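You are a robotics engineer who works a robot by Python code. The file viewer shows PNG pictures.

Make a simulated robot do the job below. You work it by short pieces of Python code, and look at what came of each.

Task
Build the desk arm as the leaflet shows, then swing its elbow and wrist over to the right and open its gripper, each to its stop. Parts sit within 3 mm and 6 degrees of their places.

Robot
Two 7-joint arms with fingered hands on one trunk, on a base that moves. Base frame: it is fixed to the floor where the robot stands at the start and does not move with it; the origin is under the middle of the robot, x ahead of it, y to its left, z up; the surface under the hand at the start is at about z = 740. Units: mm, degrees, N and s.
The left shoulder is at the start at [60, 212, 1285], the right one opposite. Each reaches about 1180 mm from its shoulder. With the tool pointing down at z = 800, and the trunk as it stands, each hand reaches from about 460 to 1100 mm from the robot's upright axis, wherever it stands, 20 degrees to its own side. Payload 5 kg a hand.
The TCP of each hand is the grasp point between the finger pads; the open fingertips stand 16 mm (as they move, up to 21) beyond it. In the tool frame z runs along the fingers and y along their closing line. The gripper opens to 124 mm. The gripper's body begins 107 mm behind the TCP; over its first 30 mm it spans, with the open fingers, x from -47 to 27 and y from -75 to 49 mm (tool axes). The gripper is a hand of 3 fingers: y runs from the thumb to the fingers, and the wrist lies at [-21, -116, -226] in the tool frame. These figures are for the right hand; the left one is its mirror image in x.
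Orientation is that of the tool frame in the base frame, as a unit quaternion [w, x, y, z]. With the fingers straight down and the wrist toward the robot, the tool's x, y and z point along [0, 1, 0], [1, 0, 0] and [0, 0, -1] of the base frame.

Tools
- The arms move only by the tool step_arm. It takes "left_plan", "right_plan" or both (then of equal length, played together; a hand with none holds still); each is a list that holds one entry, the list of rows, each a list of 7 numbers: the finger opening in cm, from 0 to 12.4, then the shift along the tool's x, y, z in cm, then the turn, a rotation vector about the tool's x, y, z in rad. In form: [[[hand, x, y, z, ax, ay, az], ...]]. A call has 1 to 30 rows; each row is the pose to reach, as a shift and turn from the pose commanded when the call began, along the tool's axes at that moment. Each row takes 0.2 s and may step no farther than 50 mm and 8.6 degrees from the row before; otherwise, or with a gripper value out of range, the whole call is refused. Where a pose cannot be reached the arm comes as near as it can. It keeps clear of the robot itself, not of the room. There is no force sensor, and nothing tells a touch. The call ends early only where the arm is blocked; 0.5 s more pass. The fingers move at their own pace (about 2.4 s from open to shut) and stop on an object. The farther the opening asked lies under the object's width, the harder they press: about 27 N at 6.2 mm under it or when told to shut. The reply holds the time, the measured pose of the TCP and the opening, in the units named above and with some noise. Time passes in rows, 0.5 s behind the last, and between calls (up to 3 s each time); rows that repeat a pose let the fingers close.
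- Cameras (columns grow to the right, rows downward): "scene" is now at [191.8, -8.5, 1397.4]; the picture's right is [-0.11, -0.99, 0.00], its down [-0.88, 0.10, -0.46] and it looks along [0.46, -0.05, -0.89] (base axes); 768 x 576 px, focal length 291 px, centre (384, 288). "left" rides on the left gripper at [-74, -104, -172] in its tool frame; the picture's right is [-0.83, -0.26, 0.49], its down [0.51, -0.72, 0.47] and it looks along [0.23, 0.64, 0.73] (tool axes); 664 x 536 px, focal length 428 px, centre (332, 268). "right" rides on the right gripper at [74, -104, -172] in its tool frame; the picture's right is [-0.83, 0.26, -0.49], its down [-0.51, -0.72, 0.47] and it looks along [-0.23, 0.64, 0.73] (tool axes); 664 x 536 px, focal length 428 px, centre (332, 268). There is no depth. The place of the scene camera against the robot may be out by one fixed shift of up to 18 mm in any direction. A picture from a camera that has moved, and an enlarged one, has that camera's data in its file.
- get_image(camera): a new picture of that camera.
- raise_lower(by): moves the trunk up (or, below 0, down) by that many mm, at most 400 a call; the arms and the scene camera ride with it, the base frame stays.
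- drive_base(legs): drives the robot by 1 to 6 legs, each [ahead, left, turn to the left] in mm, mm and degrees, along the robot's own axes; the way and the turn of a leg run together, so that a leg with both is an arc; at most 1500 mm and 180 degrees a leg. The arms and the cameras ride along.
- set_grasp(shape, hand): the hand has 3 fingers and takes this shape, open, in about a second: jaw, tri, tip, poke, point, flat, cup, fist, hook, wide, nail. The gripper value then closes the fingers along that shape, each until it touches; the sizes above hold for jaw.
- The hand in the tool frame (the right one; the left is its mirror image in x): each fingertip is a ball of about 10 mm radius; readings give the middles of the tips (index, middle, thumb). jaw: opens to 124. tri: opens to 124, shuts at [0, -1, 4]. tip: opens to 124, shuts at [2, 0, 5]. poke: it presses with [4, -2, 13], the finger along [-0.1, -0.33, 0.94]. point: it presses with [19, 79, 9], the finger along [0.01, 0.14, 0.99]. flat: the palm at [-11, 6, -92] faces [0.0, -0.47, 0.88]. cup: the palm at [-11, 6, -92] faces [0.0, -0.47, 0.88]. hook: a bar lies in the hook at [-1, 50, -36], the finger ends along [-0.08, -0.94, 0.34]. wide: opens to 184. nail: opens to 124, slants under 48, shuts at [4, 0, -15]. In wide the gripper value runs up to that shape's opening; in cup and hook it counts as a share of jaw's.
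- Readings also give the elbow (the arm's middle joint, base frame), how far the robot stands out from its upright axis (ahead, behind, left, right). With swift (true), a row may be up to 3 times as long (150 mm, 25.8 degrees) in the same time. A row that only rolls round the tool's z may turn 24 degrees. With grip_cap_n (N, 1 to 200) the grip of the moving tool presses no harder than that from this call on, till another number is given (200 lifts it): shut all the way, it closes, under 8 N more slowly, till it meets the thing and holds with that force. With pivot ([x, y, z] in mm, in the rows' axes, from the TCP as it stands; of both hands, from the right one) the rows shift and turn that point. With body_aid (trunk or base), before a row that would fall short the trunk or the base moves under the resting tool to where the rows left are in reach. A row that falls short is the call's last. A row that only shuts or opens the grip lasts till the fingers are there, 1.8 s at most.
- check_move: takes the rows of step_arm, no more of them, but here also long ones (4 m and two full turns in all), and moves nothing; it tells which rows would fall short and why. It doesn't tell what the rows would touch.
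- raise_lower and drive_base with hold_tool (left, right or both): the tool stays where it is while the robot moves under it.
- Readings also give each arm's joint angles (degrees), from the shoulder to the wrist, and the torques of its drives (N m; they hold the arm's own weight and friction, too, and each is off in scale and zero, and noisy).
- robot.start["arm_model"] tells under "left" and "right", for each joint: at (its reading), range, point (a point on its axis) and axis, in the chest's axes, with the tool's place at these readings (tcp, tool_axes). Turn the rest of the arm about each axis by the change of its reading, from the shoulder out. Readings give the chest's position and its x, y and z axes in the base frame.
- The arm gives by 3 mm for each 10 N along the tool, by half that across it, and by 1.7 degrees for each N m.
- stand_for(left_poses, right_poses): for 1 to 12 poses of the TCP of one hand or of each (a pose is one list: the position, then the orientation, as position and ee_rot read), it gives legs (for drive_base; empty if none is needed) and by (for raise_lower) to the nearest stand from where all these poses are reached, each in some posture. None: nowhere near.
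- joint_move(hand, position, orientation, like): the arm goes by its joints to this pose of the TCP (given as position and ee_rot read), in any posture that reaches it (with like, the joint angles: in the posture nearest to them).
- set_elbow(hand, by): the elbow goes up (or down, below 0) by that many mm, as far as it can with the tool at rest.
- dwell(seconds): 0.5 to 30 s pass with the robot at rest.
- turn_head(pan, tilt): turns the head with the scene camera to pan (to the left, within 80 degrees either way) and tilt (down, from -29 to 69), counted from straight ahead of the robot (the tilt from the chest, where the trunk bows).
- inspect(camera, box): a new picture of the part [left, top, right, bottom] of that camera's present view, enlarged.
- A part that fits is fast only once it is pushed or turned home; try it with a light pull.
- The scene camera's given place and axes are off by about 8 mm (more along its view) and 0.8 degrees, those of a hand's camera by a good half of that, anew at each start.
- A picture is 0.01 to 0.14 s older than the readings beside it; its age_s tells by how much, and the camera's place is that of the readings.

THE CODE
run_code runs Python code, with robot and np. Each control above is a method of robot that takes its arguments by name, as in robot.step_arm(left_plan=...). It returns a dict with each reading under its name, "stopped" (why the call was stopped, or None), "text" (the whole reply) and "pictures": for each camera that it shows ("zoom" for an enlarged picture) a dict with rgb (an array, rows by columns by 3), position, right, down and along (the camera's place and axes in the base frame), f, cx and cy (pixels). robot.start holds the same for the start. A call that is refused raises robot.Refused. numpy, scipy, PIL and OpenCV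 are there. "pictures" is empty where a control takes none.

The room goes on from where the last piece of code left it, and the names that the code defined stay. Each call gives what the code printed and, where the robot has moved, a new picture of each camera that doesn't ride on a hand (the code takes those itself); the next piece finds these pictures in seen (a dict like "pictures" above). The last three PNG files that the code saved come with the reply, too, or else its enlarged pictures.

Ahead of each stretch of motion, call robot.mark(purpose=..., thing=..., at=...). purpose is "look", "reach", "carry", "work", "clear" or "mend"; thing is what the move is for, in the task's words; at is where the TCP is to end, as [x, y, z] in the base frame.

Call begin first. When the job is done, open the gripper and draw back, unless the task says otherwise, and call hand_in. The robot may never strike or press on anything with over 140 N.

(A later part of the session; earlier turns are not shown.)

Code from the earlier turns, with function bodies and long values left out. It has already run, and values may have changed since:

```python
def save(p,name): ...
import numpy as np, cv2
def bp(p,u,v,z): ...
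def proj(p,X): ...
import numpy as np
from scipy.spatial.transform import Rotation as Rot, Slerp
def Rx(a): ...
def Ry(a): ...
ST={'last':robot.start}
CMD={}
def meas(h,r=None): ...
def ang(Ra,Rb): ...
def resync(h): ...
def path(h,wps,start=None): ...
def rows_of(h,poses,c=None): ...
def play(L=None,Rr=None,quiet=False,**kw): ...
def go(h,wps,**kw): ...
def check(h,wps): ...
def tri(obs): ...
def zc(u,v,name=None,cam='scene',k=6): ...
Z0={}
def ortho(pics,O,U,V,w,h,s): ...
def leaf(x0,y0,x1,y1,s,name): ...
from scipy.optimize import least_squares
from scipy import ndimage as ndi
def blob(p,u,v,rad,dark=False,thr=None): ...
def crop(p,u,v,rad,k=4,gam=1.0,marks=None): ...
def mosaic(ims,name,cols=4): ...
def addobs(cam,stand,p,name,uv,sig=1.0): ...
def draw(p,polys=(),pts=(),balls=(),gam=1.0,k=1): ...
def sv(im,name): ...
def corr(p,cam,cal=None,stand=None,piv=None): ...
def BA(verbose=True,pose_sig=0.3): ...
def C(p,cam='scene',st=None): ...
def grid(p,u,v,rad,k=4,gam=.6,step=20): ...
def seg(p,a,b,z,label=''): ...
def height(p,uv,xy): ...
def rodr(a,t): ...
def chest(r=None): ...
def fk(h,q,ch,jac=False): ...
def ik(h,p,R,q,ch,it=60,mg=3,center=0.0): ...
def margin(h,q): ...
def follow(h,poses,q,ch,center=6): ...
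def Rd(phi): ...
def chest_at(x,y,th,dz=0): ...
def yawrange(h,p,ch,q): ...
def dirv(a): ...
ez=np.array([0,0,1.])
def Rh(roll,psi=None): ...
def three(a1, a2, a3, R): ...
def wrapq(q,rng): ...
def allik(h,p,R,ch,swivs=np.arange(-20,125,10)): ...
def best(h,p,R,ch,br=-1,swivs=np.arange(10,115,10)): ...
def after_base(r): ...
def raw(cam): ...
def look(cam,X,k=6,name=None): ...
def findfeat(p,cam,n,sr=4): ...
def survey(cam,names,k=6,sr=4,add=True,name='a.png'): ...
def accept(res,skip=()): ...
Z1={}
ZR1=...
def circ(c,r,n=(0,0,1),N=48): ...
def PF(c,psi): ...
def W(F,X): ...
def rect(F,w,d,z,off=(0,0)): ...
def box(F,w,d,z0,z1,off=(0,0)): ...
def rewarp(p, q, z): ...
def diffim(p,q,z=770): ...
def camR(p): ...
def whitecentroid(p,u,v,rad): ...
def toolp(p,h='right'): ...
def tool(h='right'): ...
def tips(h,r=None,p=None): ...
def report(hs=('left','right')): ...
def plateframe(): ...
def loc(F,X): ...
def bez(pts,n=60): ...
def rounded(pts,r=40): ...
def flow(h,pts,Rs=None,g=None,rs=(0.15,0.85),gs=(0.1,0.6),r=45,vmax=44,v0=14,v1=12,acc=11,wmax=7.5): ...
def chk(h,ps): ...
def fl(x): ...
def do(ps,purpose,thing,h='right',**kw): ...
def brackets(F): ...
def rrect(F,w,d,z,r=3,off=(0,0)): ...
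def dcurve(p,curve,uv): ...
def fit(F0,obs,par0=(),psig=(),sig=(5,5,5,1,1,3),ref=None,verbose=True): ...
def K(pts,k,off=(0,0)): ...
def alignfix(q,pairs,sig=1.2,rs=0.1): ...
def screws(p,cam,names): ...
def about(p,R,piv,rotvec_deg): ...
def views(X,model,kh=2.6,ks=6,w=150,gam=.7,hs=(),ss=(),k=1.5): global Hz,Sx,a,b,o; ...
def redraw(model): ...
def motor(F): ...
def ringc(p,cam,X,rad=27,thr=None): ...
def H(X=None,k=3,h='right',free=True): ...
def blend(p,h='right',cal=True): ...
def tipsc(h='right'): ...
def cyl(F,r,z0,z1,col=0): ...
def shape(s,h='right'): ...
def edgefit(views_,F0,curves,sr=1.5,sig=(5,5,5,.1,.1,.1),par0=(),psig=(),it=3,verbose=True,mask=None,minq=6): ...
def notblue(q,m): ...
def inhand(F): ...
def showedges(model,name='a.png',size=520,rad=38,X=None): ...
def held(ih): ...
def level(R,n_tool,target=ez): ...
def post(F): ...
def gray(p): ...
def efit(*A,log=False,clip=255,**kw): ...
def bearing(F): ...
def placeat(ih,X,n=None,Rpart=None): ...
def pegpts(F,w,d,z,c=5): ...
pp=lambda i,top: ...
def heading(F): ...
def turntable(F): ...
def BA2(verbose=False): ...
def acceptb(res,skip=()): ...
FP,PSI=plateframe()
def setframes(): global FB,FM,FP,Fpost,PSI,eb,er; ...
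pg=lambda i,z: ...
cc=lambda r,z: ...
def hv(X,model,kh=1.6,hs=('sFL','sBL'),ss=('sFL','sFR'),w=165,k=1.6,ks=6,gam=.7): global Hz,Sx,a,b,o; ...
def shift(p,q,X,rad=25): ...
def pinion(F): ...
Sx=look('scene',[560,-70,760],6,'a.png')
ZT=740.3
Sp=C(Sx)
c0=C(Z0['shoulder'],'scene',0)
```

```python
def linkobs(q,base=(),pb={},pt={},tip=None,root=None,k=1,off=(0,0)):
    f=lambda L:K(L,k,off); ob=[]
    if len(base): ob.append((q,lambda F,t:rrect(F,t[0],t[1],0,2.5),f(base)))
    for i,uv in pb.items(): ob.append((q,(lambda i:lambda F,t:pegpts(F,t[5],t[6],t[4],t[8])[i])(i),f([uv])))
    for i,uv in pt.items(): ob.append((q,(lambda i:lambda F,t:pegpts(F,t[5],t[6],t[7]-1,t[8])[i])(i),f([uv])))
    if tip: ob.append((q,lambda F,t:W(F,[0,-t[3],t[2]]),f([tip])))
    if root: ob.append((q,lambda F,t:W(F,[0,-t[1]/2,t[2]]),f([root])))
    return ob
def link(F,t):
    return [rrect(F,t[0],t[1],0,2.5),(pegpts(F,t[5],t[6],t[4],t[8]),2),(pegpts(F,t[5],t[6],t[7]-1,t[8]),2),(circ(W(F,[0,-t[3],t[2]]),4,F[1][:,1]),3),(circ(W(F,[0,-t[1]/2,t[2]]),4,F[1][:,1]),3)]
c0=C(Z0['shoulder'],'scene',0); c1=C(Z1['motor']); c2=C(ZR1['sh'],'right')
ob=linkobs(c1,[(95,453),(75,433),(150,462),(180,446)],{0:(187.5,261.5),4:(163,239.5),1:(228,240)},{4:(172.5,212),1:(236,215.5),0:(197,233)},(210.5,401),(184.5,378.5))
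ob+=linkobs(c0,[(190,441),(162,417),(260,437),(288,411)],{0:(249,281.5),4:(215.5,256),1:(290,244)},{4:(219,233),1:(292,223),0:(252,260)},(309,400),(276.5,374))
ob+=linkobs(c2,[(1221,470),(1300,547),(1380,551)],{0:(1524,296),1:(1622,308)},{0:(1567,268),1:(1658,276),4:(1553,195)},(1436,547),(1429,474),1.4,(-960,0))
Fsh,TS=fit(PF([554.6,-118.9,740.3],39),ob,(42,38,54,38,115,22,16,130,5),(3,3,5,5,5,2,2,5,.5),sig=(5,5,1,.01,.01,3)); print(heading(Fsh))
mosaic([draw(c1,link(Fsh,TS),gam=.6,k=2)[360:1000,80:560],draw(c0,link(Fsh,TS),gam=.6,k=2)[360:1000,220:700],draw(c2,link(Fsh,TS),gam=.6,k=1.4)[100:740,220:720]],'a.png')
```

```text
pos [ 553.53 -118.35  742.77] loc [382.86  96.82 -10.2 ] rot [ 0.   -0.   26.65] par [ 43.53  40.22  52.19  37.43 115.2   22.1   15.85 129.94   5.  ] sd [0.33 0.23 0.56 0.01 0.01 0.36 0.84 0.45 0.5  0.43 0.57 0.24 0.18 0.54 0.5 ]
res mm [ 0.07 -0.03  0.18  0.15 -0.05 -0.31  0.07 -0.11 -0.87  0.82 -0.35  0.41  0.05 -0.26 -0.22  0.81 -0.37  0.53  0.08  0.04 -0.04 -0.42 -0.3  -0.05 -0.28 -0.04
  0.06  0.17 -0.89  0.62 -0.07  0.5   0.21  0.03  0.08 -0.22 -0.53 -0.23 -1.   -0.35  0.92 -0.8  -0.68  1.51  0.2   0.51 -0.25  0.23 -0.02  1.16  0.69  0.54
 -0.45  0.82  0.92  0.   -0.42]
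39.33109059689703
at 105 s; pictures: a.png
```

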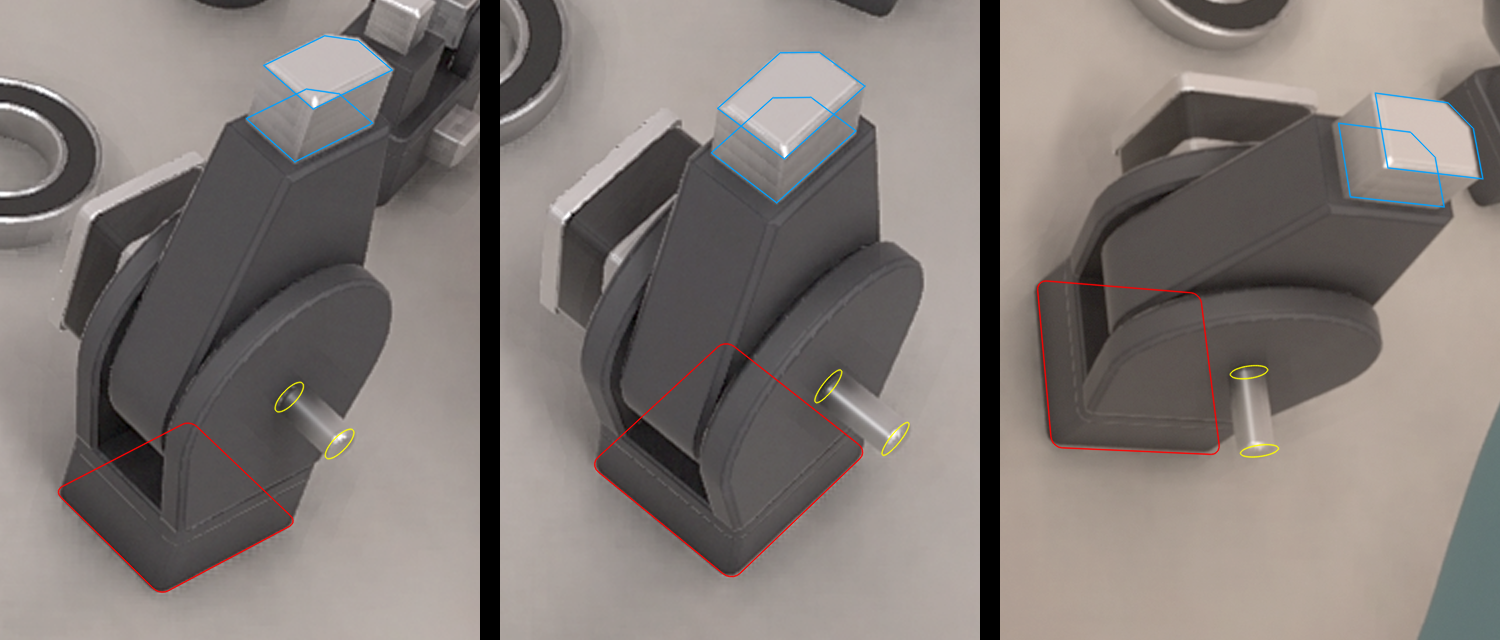

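```python
Rg=Rd(39.3); Pg=W(Fsh,[0,0,104.5])+3.8*Rg[:,0]; p0=CMD['right']['p'].copy()
do(flow('right',[[p0[0],p0[1],905],[558,-70,912]],[Rd(15)],rs=(60,0),r=40),'mend','shoulder link',quiet=True)
shape('jaw')
do(flow('right',[Pg+[0,0,65],Pg],[Rg],g=46,rs=(0,-55),gs=(0,1),r=25,vmax=22,v1=8),'mend','shoulder link')
q=H(); sv(draw(q,link(Fsh,TS),balls=[(X,9.5) for X in tipsc()],k=1.5,gam=.7),'a.png'); Sx=C(look('scene',W(Fsh,[0,0,70]))); sv(draw(Sx,link(Fsh,TS),balls=[(X,9.5) for X in tipsc()],k=1.5,gam=.7),'b.png')
```

```text
every row is in reach
118.1 [[8.3, 64.6, 5.7], [-15.9, 69.8, 6.5], [-0.4, -71.6, 2.6]] 107.8
every row is in reach
right tcp [ 550.15 -114.94  846.73] err [-0.98  0.47 -0.54] (read [-0.62 -0.29 -1.07] ) aerr [-0.05 -0.2  -0.05] w 45.9 q [ 99.  59. -97.  94.  70. -36.  18.]
at 110 s; pictures: scene, a.png, b.png
```

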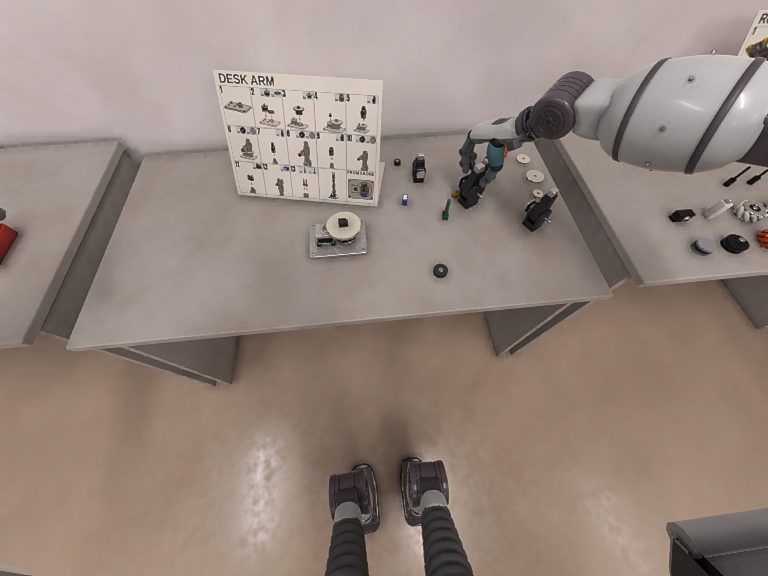

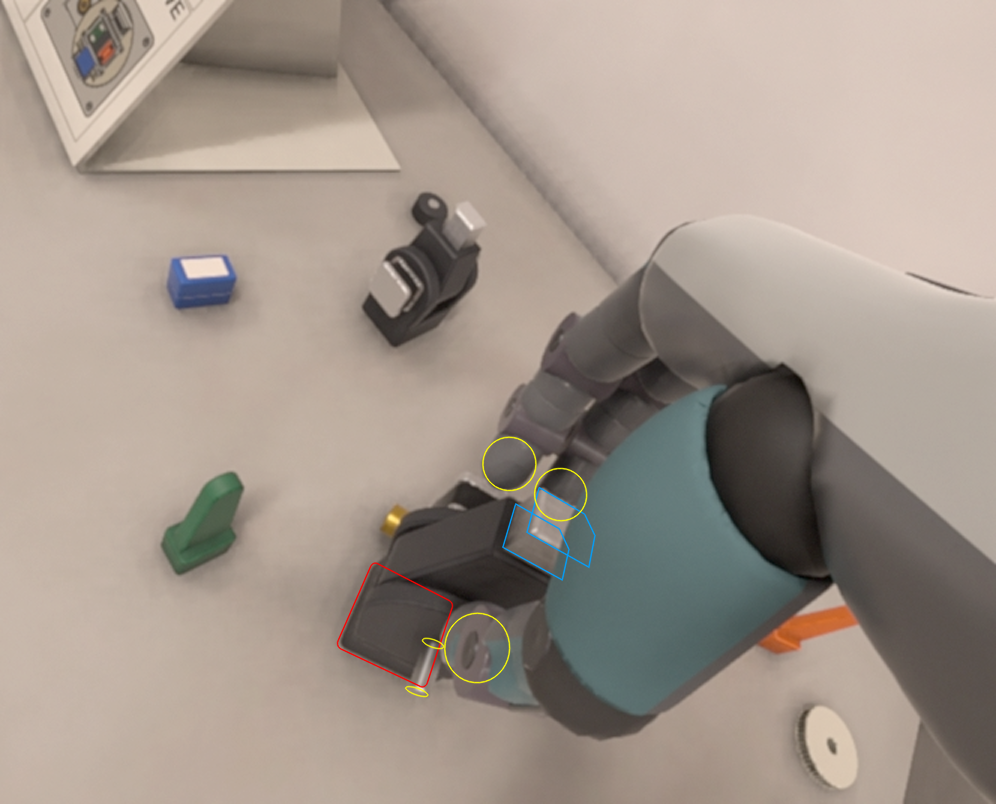

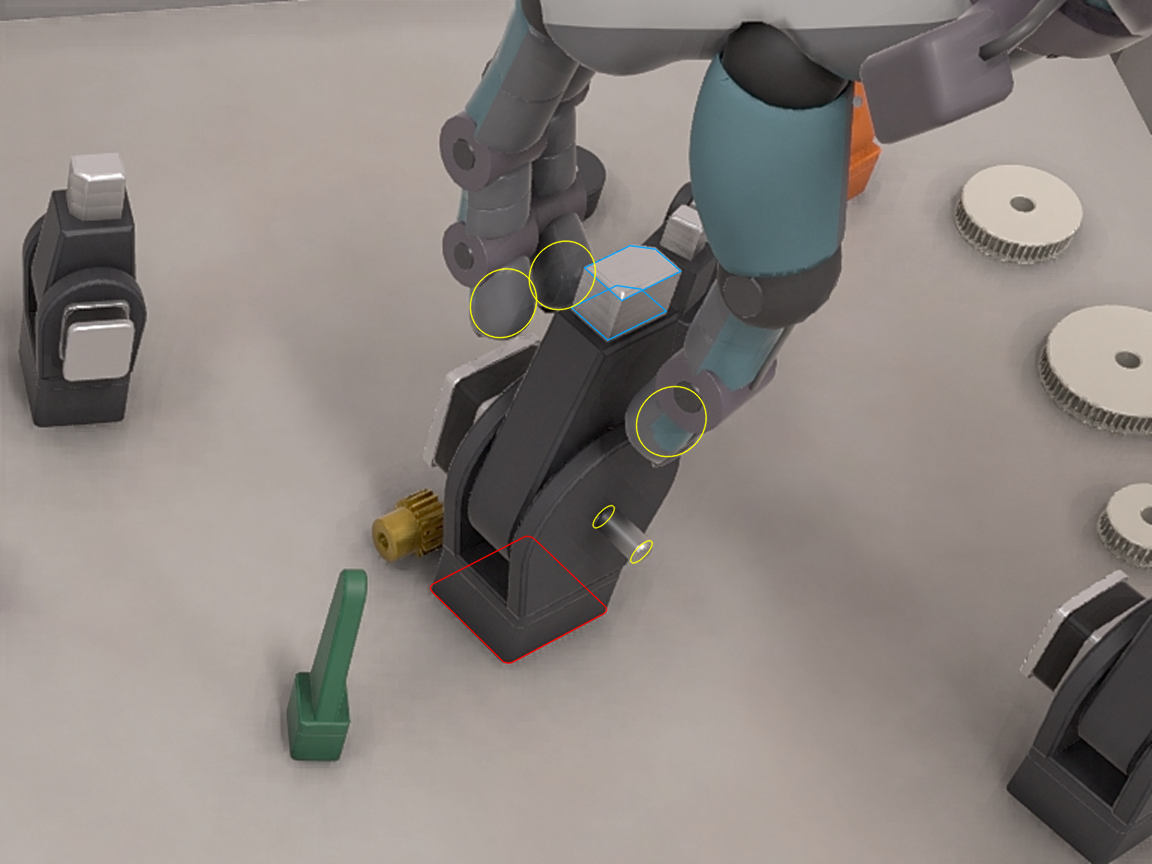

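```python
robot.mark(purpose='mend',thing='shoulder link',at=fl(Pg))
go('right',[dict(g=27,n=1),dict(g=20,n=1),dict(g=11,n=2)]); print(ST['last']['right_fingertips'])
ih=inhand(Fsh); p0=CMD['right']['p'].copy()
Fpark=PF([597,-228,Fsh[0][2]],PSI); Pp,Rp=placeat(ih,Fpark[0],Rpart=Fpark[1])
do(flow('right',[p0+[0,0,32],Pp+[0,0,32],Pp+[0,0,7]],[Rp],rs=(25,-20),r=18,vmax=28,v0=8,v1=7,acc=7),'mend','shoulder link')
Fh=held(ih); q=H(W(Fh,[0,0,50]),2); sv(draw(q,link(Fh,TS),k=1.5,gam=.7),'a.png'); Sx=C(look('scene',W(Fh,[0,40,40]))); sv(draw(Sx,link(Fh,TS),k=1.5,gam=.7),'b.png')
```

```text
right tcp [ 550.19 -114.95  846.57] err [-0.93  0.46 -0.69] (read [-0.62 -0.19 -1.17] ) aerr [-0.   -0.21 -0.02] w 19.7 q [ 99.  59. -97.  94.  70. -36.  18.]
[[7.7, 17.8, 4.3], [-14.4, 18.5, 3.9], [0.2, -18.7, 2.7]]
every row is in reach
right tcp [ 595.52 -222.03  854.7 ] err [-0.65  2.26  0.43] (read [0.83 1.49 0.53] ) aerr [0.17 0.07 0.18] w 19.7 q [ 98.  63. -94.  91.  57. -42.  44.]
at 115 s; pictures: scene, a.png, b.png
```

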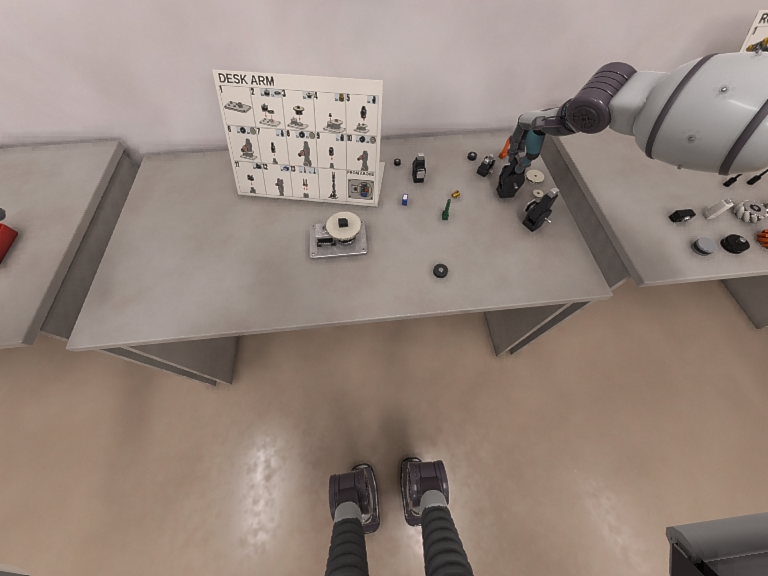

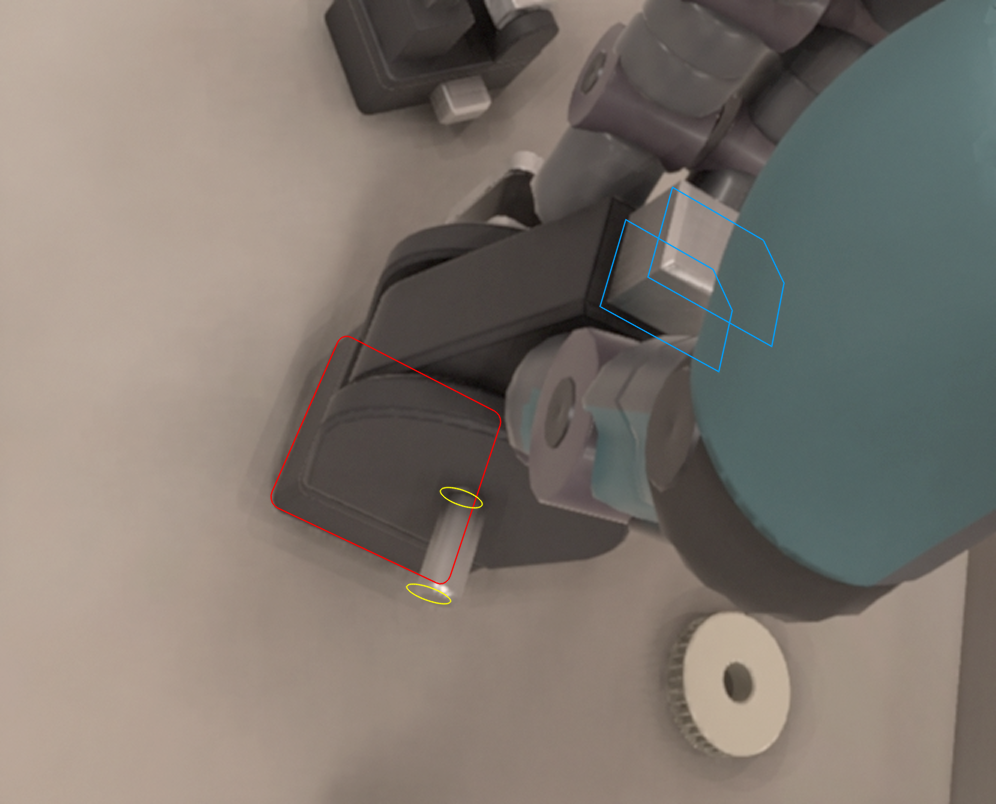

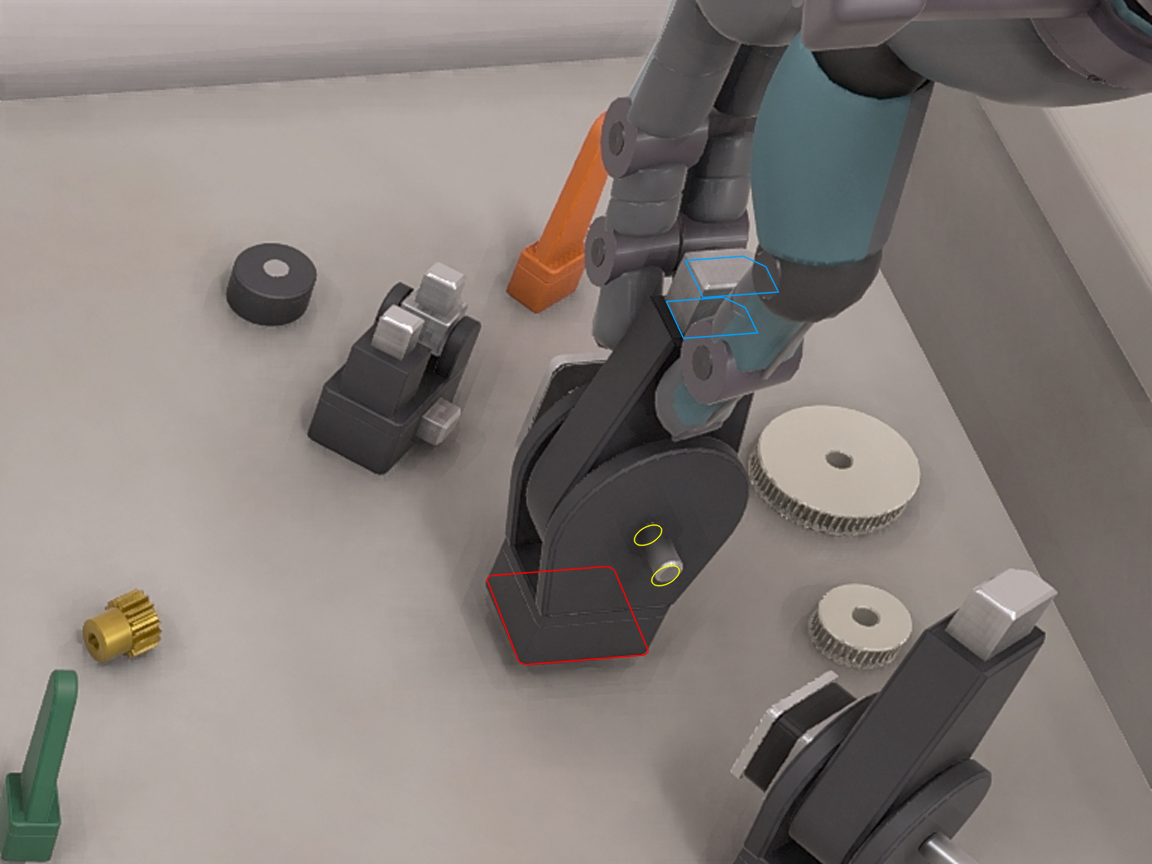

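```python
p0=CMD['right']['p'].copy()
do(path('right',[dict(p=p0-[0,0,8.5],v=3),dict(g=25,n=1),dict(g=44,n=1),dict(p=p0+[0,0,55],v=20)]),'mend','shoulder link')
Sp=C(look('scene',[572,-80,750])); sv(grid(Sp,384,288,40,12,step=10),'a.png')
Sx=C(look('scene',W(Fpark,[0,0,60]))); sv(draw(Sx,link(Fpark,TS),k=1.5,gam=.7)[100:800,300:900],'b.png'); save(raw('right'),'c.png')
```

```text
every row is in reach
right tcp [ 594.24 -224.58  911.23] err [-1.93 -0.29  1.96] (read [-2.87  0.09  1.33] ) aerr [0.19 0.05 0.13] w 45.6 q [101.  65. -93.  94.  60. -47.  42.]
at 118 s; pictures: scene, a.png, b.png, c.png
```

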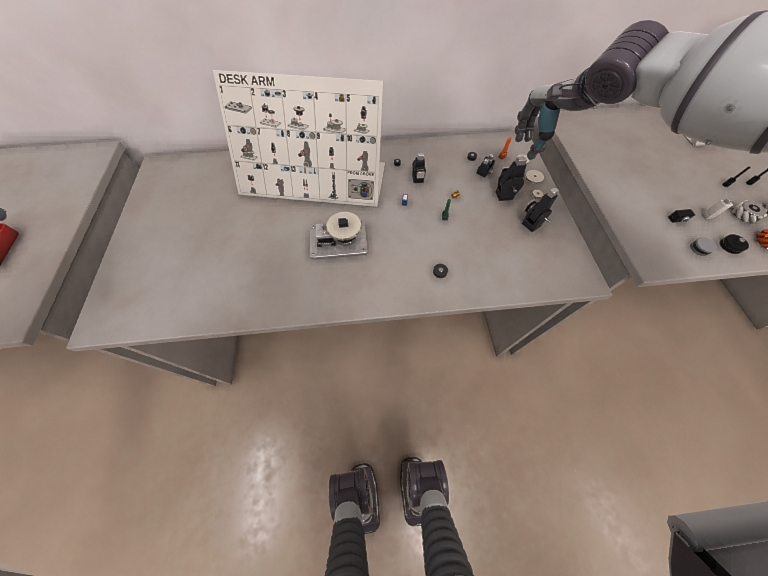

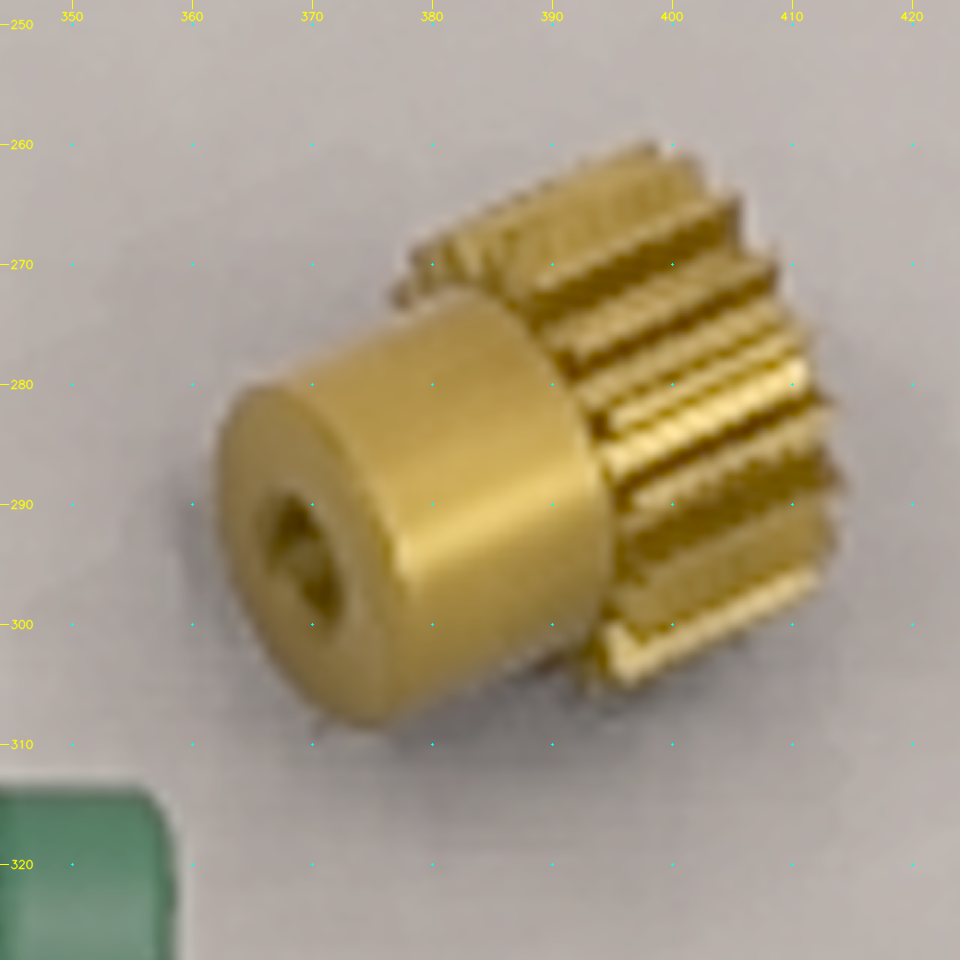

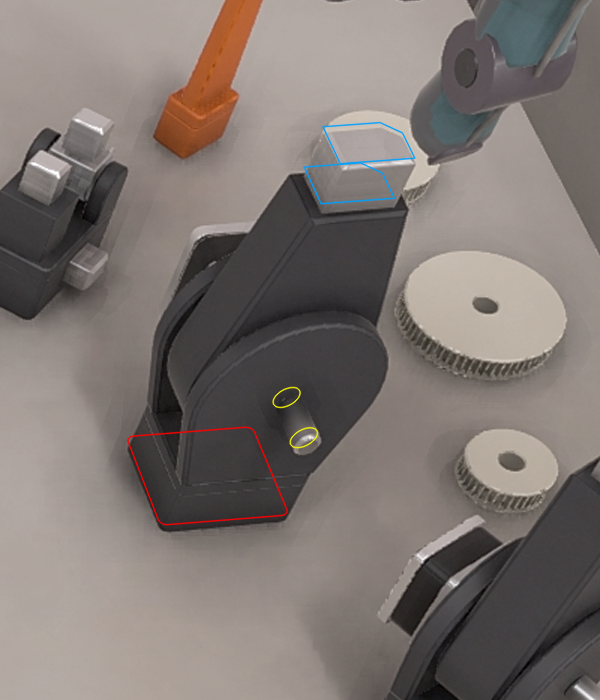

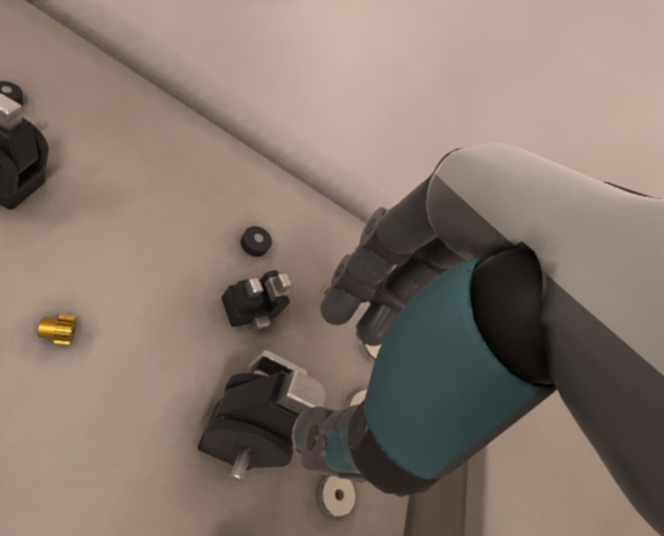

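```python
def goldmask(q):
    im=cv2.GaussianBlur(q['rgb'],(0,0),.8).astype(float); m=(im[...,0]-im[...,2])/(im[...,0]+im[...,2]+20)>0.27
    lab,n=ndi.label(m); return ndi.binary_fill_holes(lab==np.argmax(np.bincount(lab[lab>0])))
def contour(m,step=3):
    c=max(cv2.findContours(m.astype(np.uint8),cv2.RETR_EXTERNAL,cv2.CHAIN_APPROX_NONE)[0],key=len)[:,0].astype(float)+.5; return c[::max(1,len(c)//120)]
def sdhull(q,P3,pts):
    h=cv2.convexHull(proj(q,P3).astype(np.float32),returnPoints=False)[:,0]; V=proj(q,P3)[h]; A=V; B=np.roll(V,-1,0); d=B-A
    t=np.clip(((pts[:,None]-A)*d).sum(2)/((d*d).sum(1)+1e-9),0,1); e=np.linalg.norm(pts[:,None]-(A+t[...,None]*d),axis=2).min(1)
    cr=d[:,0]*(pts[:,None,1]-A[:,1])-d[:,1]*(pts[:,None,0]-A[:,0]); ins=(cr>=0).all(1)|(cr<=0).all(1); return np.where(ins,-e,e)
def silfit(F0,obs,solids,sig=(5,5,5,10,10,.01),par0=(),psig=(),ref=None,tol=.25):
    def mk(x): return (F0[0]+F0[1]@x[:3],F0[1]@Rot.from_rotvec(np.radians(x[3:6])).as_matrix())
    def res(x):
        F=mk(x); S=solids(F,x[6:]); r=[]
        for q,pts in obs:
            s=q['f']/np.linalg.norm(F[0]-q['position']); r+=list((np.min([sdhull(q,P,pts) for P in S],0)+.5)/s/tol/np.sqrt(len(pts)/20))
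        return np.r_[r,x[:6]/np.array(sig),(x[6:]-np.array(par0))/np.array(psig)]
    s=least_squares(res,np.r_[np.zeros(6),par0],loss='cauchy',f_scale=.7); F=mk(s.x); sd=np.sqrt(np.diag(np.linalg.inv(s.jac.T@s.jac)))
    print('pos',F[0],'axis',F[1][:,2],'par',s.x[6:],'sd',sd,'medres',np.median(np.abs(s.fun))); ST['edges']=[(q,None,pts) for q,pts in obs]; return F,s.x[6:]
def cylP(F,r,z0,z1): return np.vstack([circ(W(F,[0,0,z]),r,F[1][:,2],32)[:-1] for z in (z0,z1)])
def axisF(c,n):
    n=np.array(n,float)/np.linalg.norm(n); x=np.cross([0.01,0.02,1],n) if abs(n[2])<.9 else np.cross([0,1,0],n); x/=np.linalg.norm(x); return (np.array(c,float),np.stack([x,np.cross(n,x),n],1))
qh=H([572,-80,750],6)
Fq,PN=silfit(axisF([567,-72.5,750],dirv(125)),[(Sp,contour(goldmask(Sp))),(qh,contour(goldmask(qh)))],lambda F,t:[cylP(F,t[0],-t[2],-t[3]),cylP(F,t[1],-t[3],0)],par0=(10,7.3,20,10),psig=(.5,.5,1,1))
def pinion(F): return cyl(F,PN[0],-PN[2],-PN[3])+cyl(F,PN[1],-PN[3],0,2)+[(circ(F[0],2.9,F[1][:,2]),1)]
showedges(pinion(Fq),rad=18,X=W(Fq,[0,0,-10]))
```

```text
pos [567.2  -73.75 751.83] axis [-0.59  0.81  0.03] par [ 9.87  7.21 19.56  9.92] sd [2.4  5.83 0.44 1.52 0.84 0.01 0.19 0.15 0.15 0.3 ] medres 214.31379544658822
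at 118 s; pictures: a.png
```

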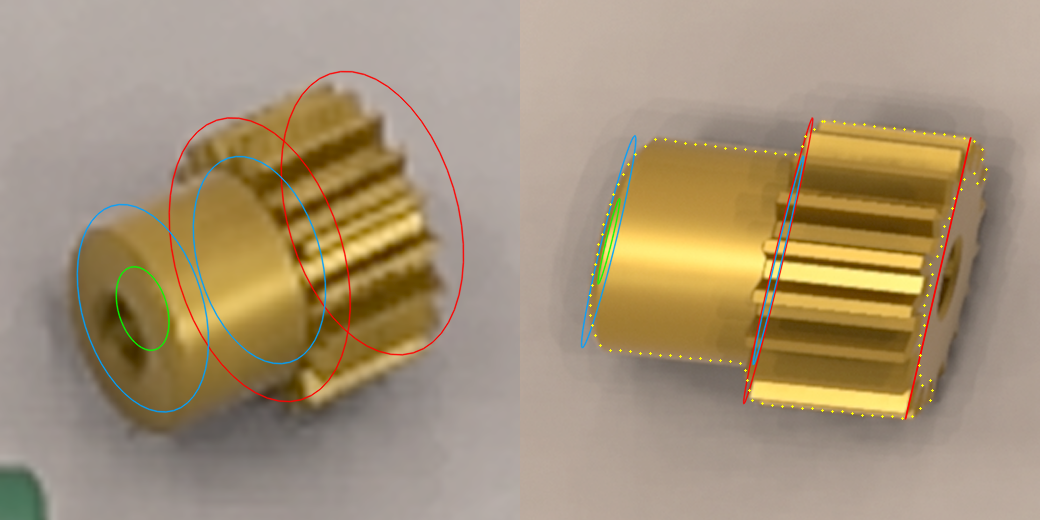

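```python
def nearmask(q,m,X,rad):
    uv=proj(q,np.array(X,float)); s=q['f']/np.linalg.norm(X-q['position']); yy,xx=np.mgrid[:m.shape[0],:m.shape[1]]; m=m&(np.hypot(xx-uv[0],yy-uv[1])<rad*s*1.3)
    lab,n=ndi.label(m); return ndi.binary_fill_holes(lab==np.argmax(np.bincount(lab[lab>0])))
def goldmask(q,X,thr=.24):
    im=cv2.GaussianBlur(q['rgb'],(0,0),.8).astype(float); return nearmask(q,(im[...,0]-im[...,2])/(im[...,0]+im[...,2]+20)>thr,np.array(X,float),22)
pinsol=lambda F,t:[cylP(F,PN[0],-PN[2],-PN[3]),cylP(F,PN[1],-PN[3],0)]
Xc=[572,-80,750]
Fq,PN=silfit(axisF([566,-72.5,748],dirv(125)-ez*.2),[(Sp,contour(goldmask(Sp,Xc))),(qh,contour(goldmask(qh,Xc)))],lambda F,t:[cylP(F,t[0],-t[2],-t[3]),cylP(F,t[1],-t[3],0)],par0=(10,7.3,20,10),psig=(.5,.5,1,1))
showedges(pinion(Fq),rad=18,X=W(Fq,[0,0,-10])); print(np.degrees(np.arctan2(Fq[1][1,2],Fq[1][0,2])),np.degrees(np.arcsin(Fq[1][2,2])))
```

```text
pos [569.12 -73.41 747.35] axis [-0.52  0.84 -0.15] par [ 9.95  7.31 18.77 10.11] sd [0.13 0.2  0.09 0.69 0.53 0.01 0.08 0.08 0.15 0.19] medres 0.16339518976350015
121.55409203719518 -8.627992106713117
at 118 s; pictures: a.png
```

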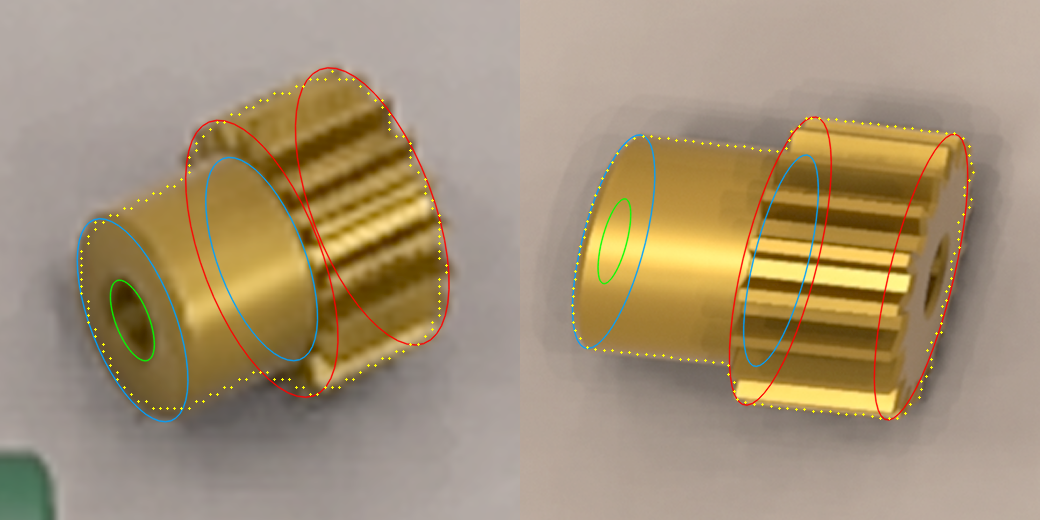

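```python
Rg=Rd(31.5); Xh=W(Fq,[0,0,-4.5]); Pg=Xh-3*Rg[:,0]; Pg[2]=736
robot.mark(purpose='mend',thing='pinion',at=fl(Pg)); shape('nail')
do(flow('right',[[Pg[0],Pg[1]-15,905],Pg+[0,0,26]],[Rg],g=30,rs=(0,-70),gs=(0,1),r=60,vmax=34,v1=9),'mend','pinion'); print(ST['last']['right_fingertips'])
qh=H(Xc,3); Sp=C(look('scene',Xc))
mosaic([draw(qh,pinion(Fq),balls=[(X,9.5) for X in tipsc()],gam=.7),draw(Sp,pinion(Fq),balls=[(X,9.5) for X in tipsc()],gam=.7,k=2)[250:786,450:1114]],'a.png')
```

```text
116.1 [[1.4, 69.2, 3.5], [-13.0, -4.5, -55.8], [0.1, -71.0, 2.0]] 118.5
every row is in reach
right tcp [571.51 -78.55 761.22] err [-1.51  1.21 -0.78] (read [-1.92  0.76 -1.5 ] ) aerr [-0.19 -0.09  0.07] w 32.3 q [ 93.  51. -97.  86.  56. -33.  35.]
[[3.9, 24.3, -14.7], [-12.6, -4.3, -57.2], [3.3, -28.2, -15.8]]
at 121 s; pictures: scene, a.png
```

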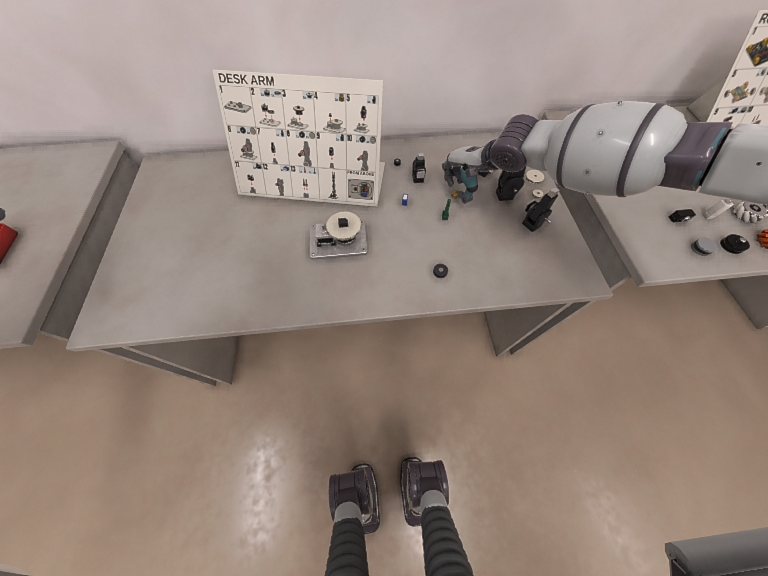

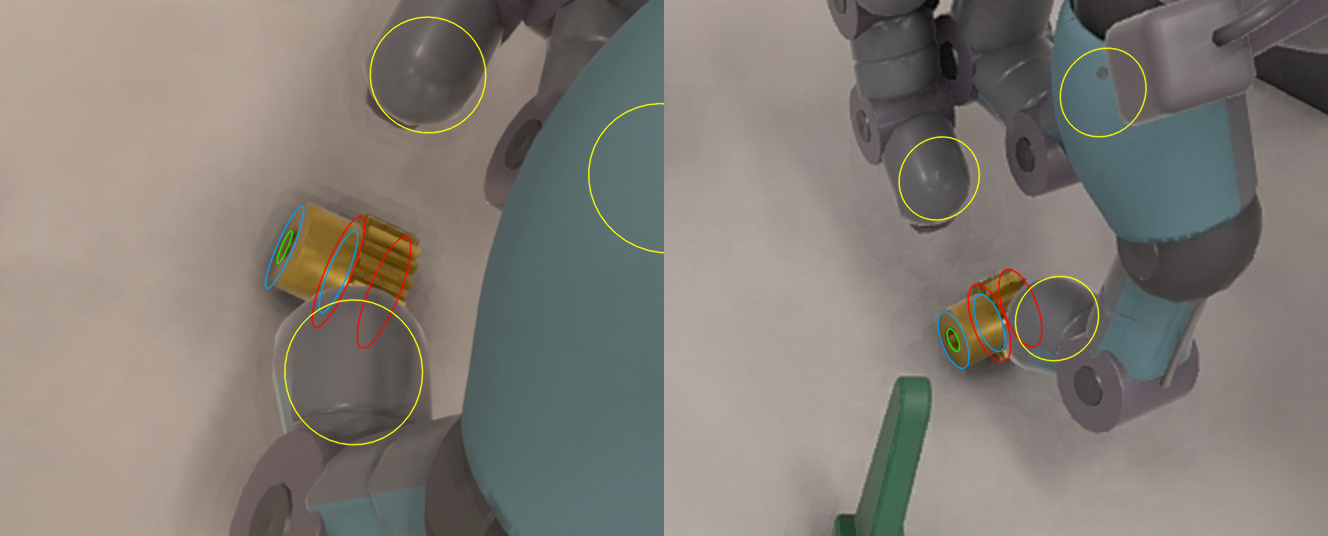

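```python
Pg=Pg+[0.8,-0.5,0]+0.8*Rg[:,1]; Pg[2]=735.5
do(path('right',[dict(p=Pg+[0,0,8],v=10),dict(p=Pg,v=4)]),'mend','pinion')
go('right',[dict(g=0,n=7)],grip_cap_n=5); print(ST['last']['right_fingertips'],ST['last']['clock'])
qh=H(Xc,4); Sp=C(look('scene',Xc))
mosaic([draw(qh,pinion(Fq),gam=.7),draw(Sp,pinion(Fq),gam=.7,k=3)[560:1096,820:1484]],'a.png')
```

```text
every row is in reach
right tcp [572.67 -78.04 734.54] err [-1.83  1.8  -0.96] (read [-0.   -0.06 -0.5 ] ) aerr [-0.18 -0.14  0.03] w 30.3 q [ 91.  50. -97.  84.  55. -32.  35.]
right tcp [573.01 -79.23 735.12] err [-1.49  0.62 -0.38] (read [-2.4   0.64 -0.1 ] ) aerr [-0.15 -0.09  0.04] w 9.6 q [ 91.  50. -97.  84.  55. -32.  35.]
[[6.1, 12.4, -15.2], [-12.9, -3.0, -67.9], [3.5, -18.9, -17.3]] 124.4
at 124 s; pictures: scene, a.png
```

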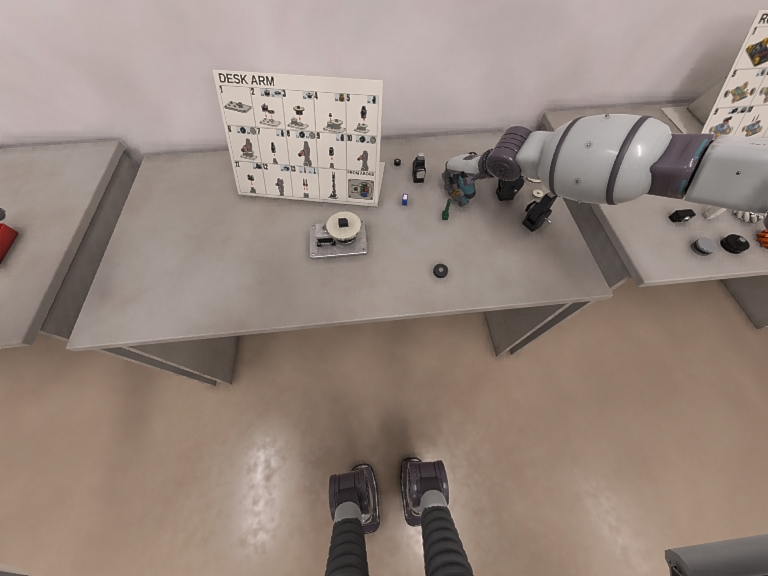

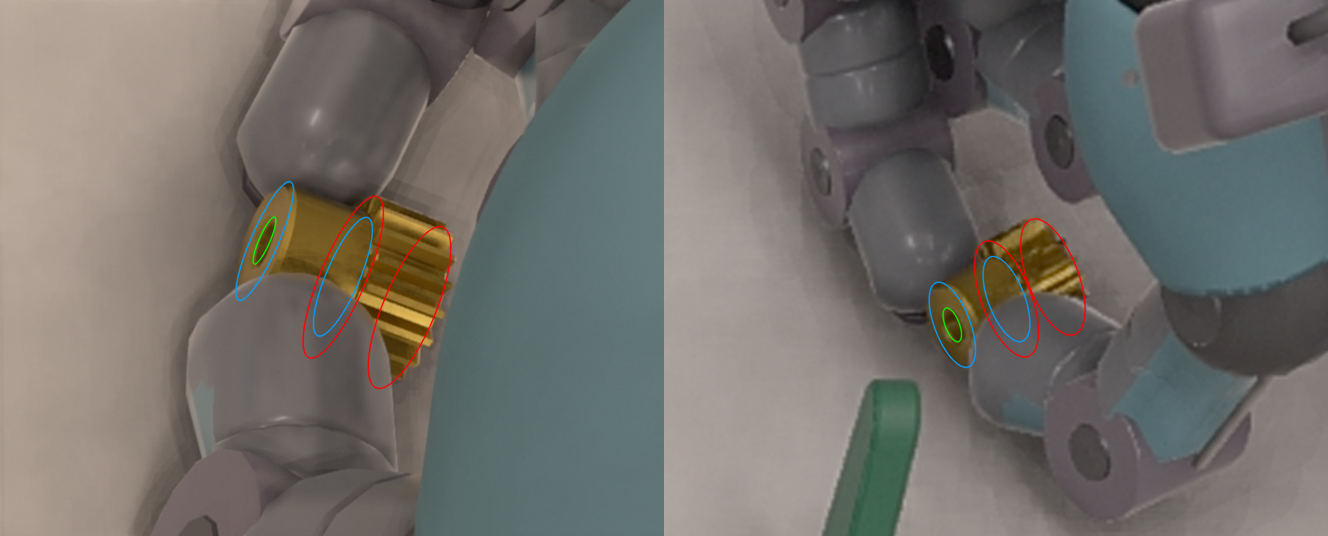

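```python
robot.mark(purpose='mend',thing='pinion',at=fl(Pg+[0,0,16]))
go('right',[dict(p=Pg-[0,0,3.5],n=2),dict(n=1),dict(p=Pg+[0,0,16],v=8)]); print(ST['last']['right_fingertips'],ST['last']['clock'])
Fq2=(Fq[0]+[0,0,17.5],Fq[1]); Xc=W(Fq2,[0,0,-9])
qh=H(Xc,4); Sp=C(look('scene',Xc))
mosaic([draw(qh,pinion(Fq2),gam=.7),draw(Sp,pinion(Fq2),gam=.7,k=3)[560:1096,820:1484]],'a.png')
```

```text
right tcp [574.73 -79.57 752.17] err [0.23 0.27 0.67] (read [ 0.8  -0.96 -0.1 ] ) aerr [-0.12 -0.07 -0.02] w 9.1 q [ 92.  50. -97.  85.  56. -32.  35.]
[[5.4, 13.1, -13.2], [-13.3, -2.5, -69.5], [3.5, -18.9, -17.3]] 126.1
at 126 s; pictures: scene, a.png
```

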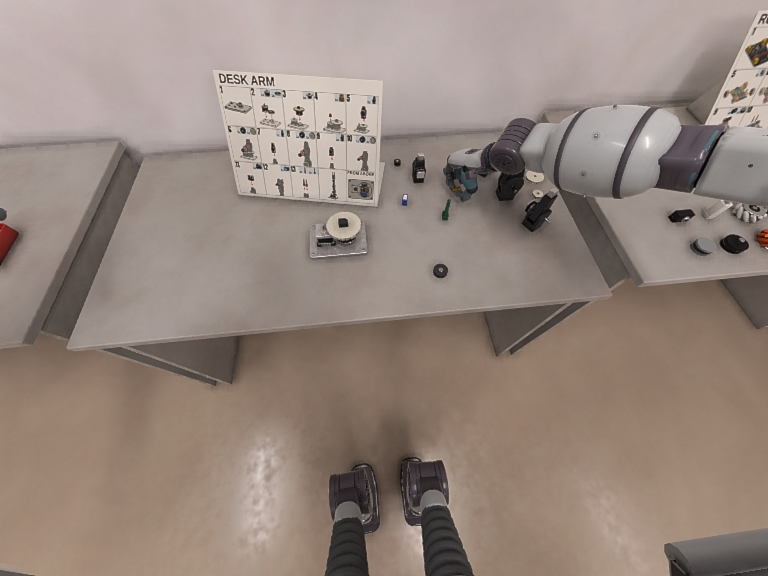

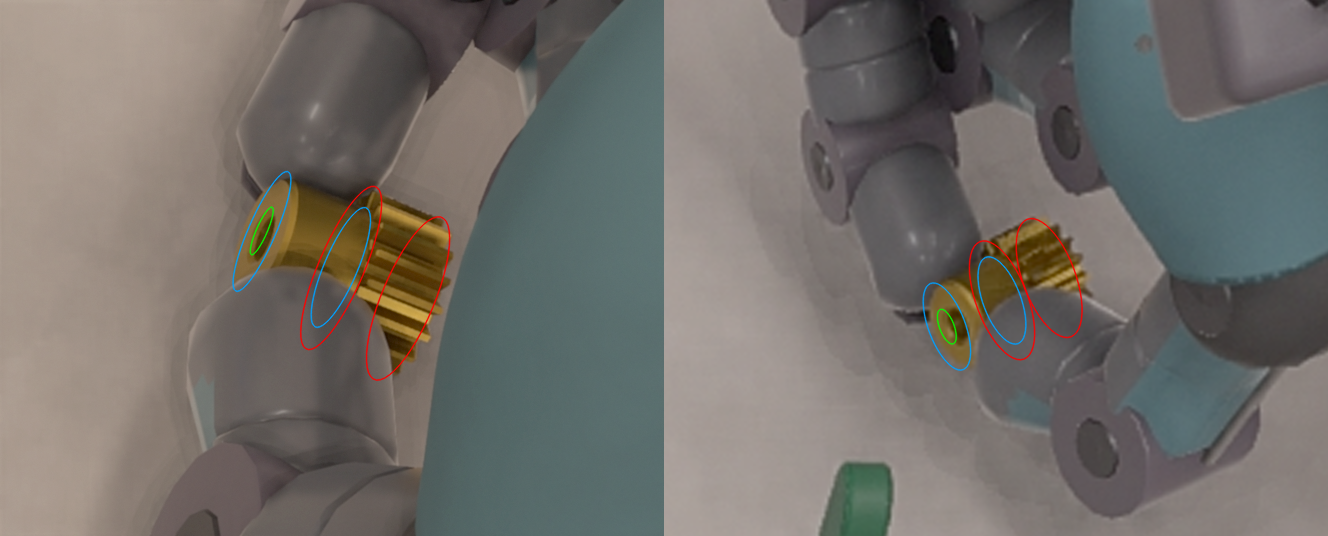

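```python
Fq3,_=silfit(Fq2,[(Sp,contour(goldmask(Sp,Xc))),(qh,contour(goldmask(qh,Xc)))],pinsol,sig=(2,2,2,6,6,.01)); ih=inhand(Fq3); print(ih[0],ih[1][:,2])
Rl=Rd(12)@Ry(63); Fl=(np.zeros(3),Rl@ih[1]); low=cylP(Fl,9.6,-PN[2],-PN[3])[:,2].min(); print('tilt',np.degrees(np.arccos(Fl[1][2,2])),low)
Pl=np.array([365,65,ZT-low])-Rl@ih[0]; print(Pl); p0=CMD['right']['p'].copy()
ps=flow('right',[[p0[0],p0[1],818],[440,20,818],Pl+[0,0,55],Pl+[0,0,8]],[Rd(15),Rl],rs=(130,-25),r=40,vmax=32,v0=8,v1=7,acc=7); print(len(ps))
do(ps,'mend','pinion'); print(ST['last']['right_fingertips'])
Fq2=held(ih); Xc=W(Fq2,[0,0,-9]); qh=H(Xc,3); Sp=C(look('scene',Xc))
mosaic([draw(qh,pinion(Fq2),gam=.7),draw(Sp,pinion(Fq2),gam=.7)],'a.png')
```

```text
pos [565.7  -73.59 768.39] axis [-0.52  0.84 -0.13] par [] sd [0.6  0.83 0.39 1.16 1.03 0.01] medres 0.5472007086620047
[  9.93  -4.23 -16.89] [ 0.99 -0.01  0.13]
tilt 34.43778594994301 -20.902028641774514
[366.95  76.19 744.69]
18
every row is in reach
right tcp [367.31  78.72 753.85] err [0.36 2.53 1.17] (read [0.85 0.51 1.11] ) aerr [ 0.1  -0.11  0.09] w 9.2 q [ 54.  53. -70.  99.  26.   1.  97.]
[[5.7, 12.9, -15.4], [-13.3, -2.5, -69.5], [3.0, -16.7, -17.1]]
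at 130 s; pictures: scene, a.png
```

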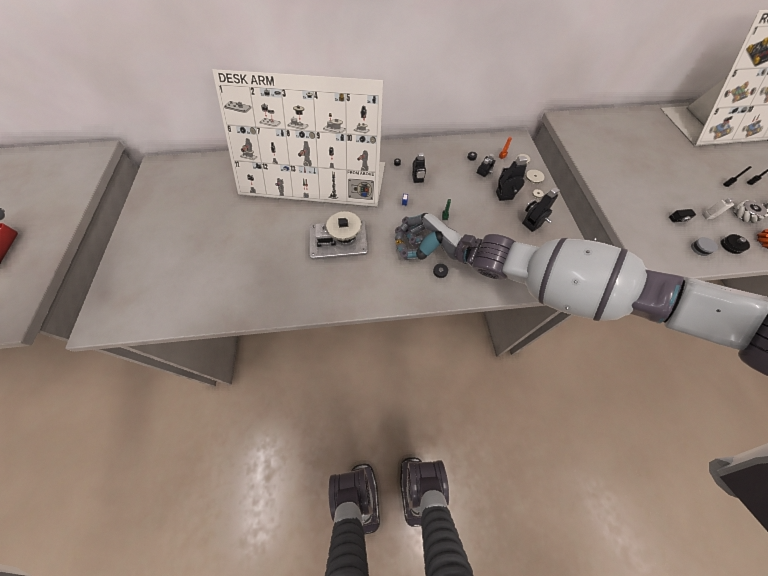

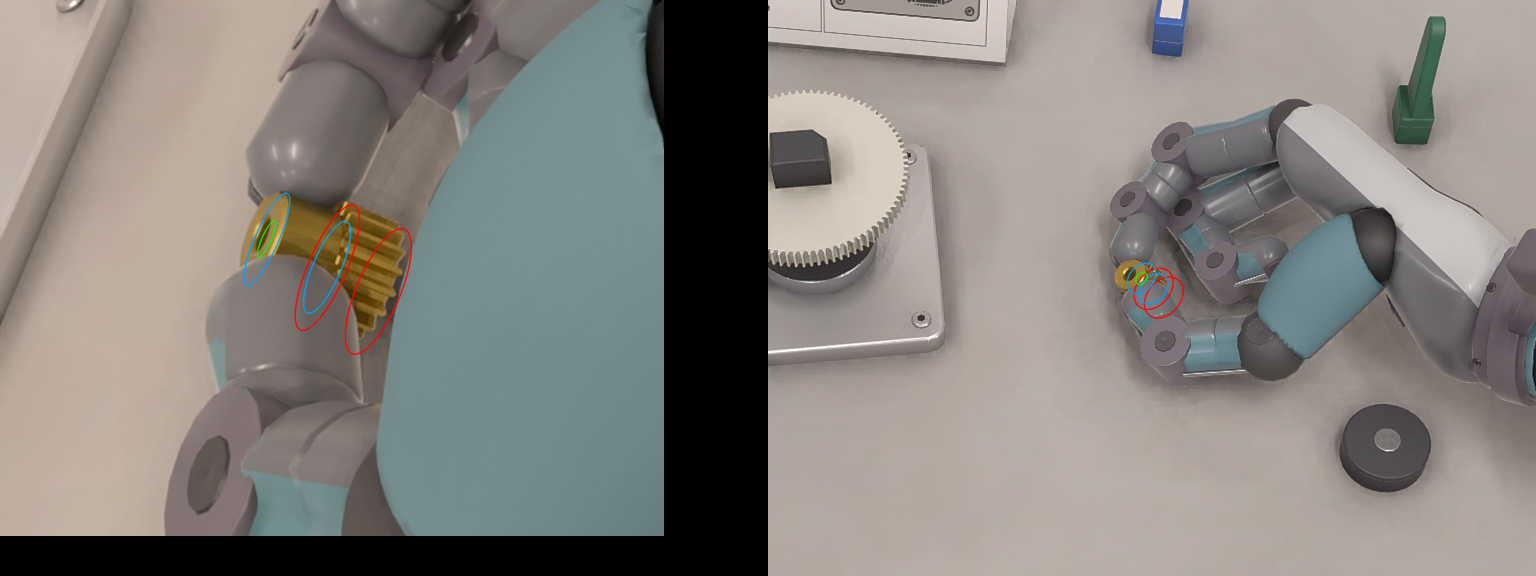

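```python
qh=H(Xc,6); X0,e=tri([(H(Xc,3),262,232),(Sp,362,273)]); print(X0,e)
u,v=proj(Sp,X0); mosaic([draw(qh,gam=.7),grid(Sp,u+8,v+6,33,8,step=10)],'a.png')
```

```text
[368.7   70.19 766.05] [0.8, 0.8]
at 130 s; pictures: a.png
```

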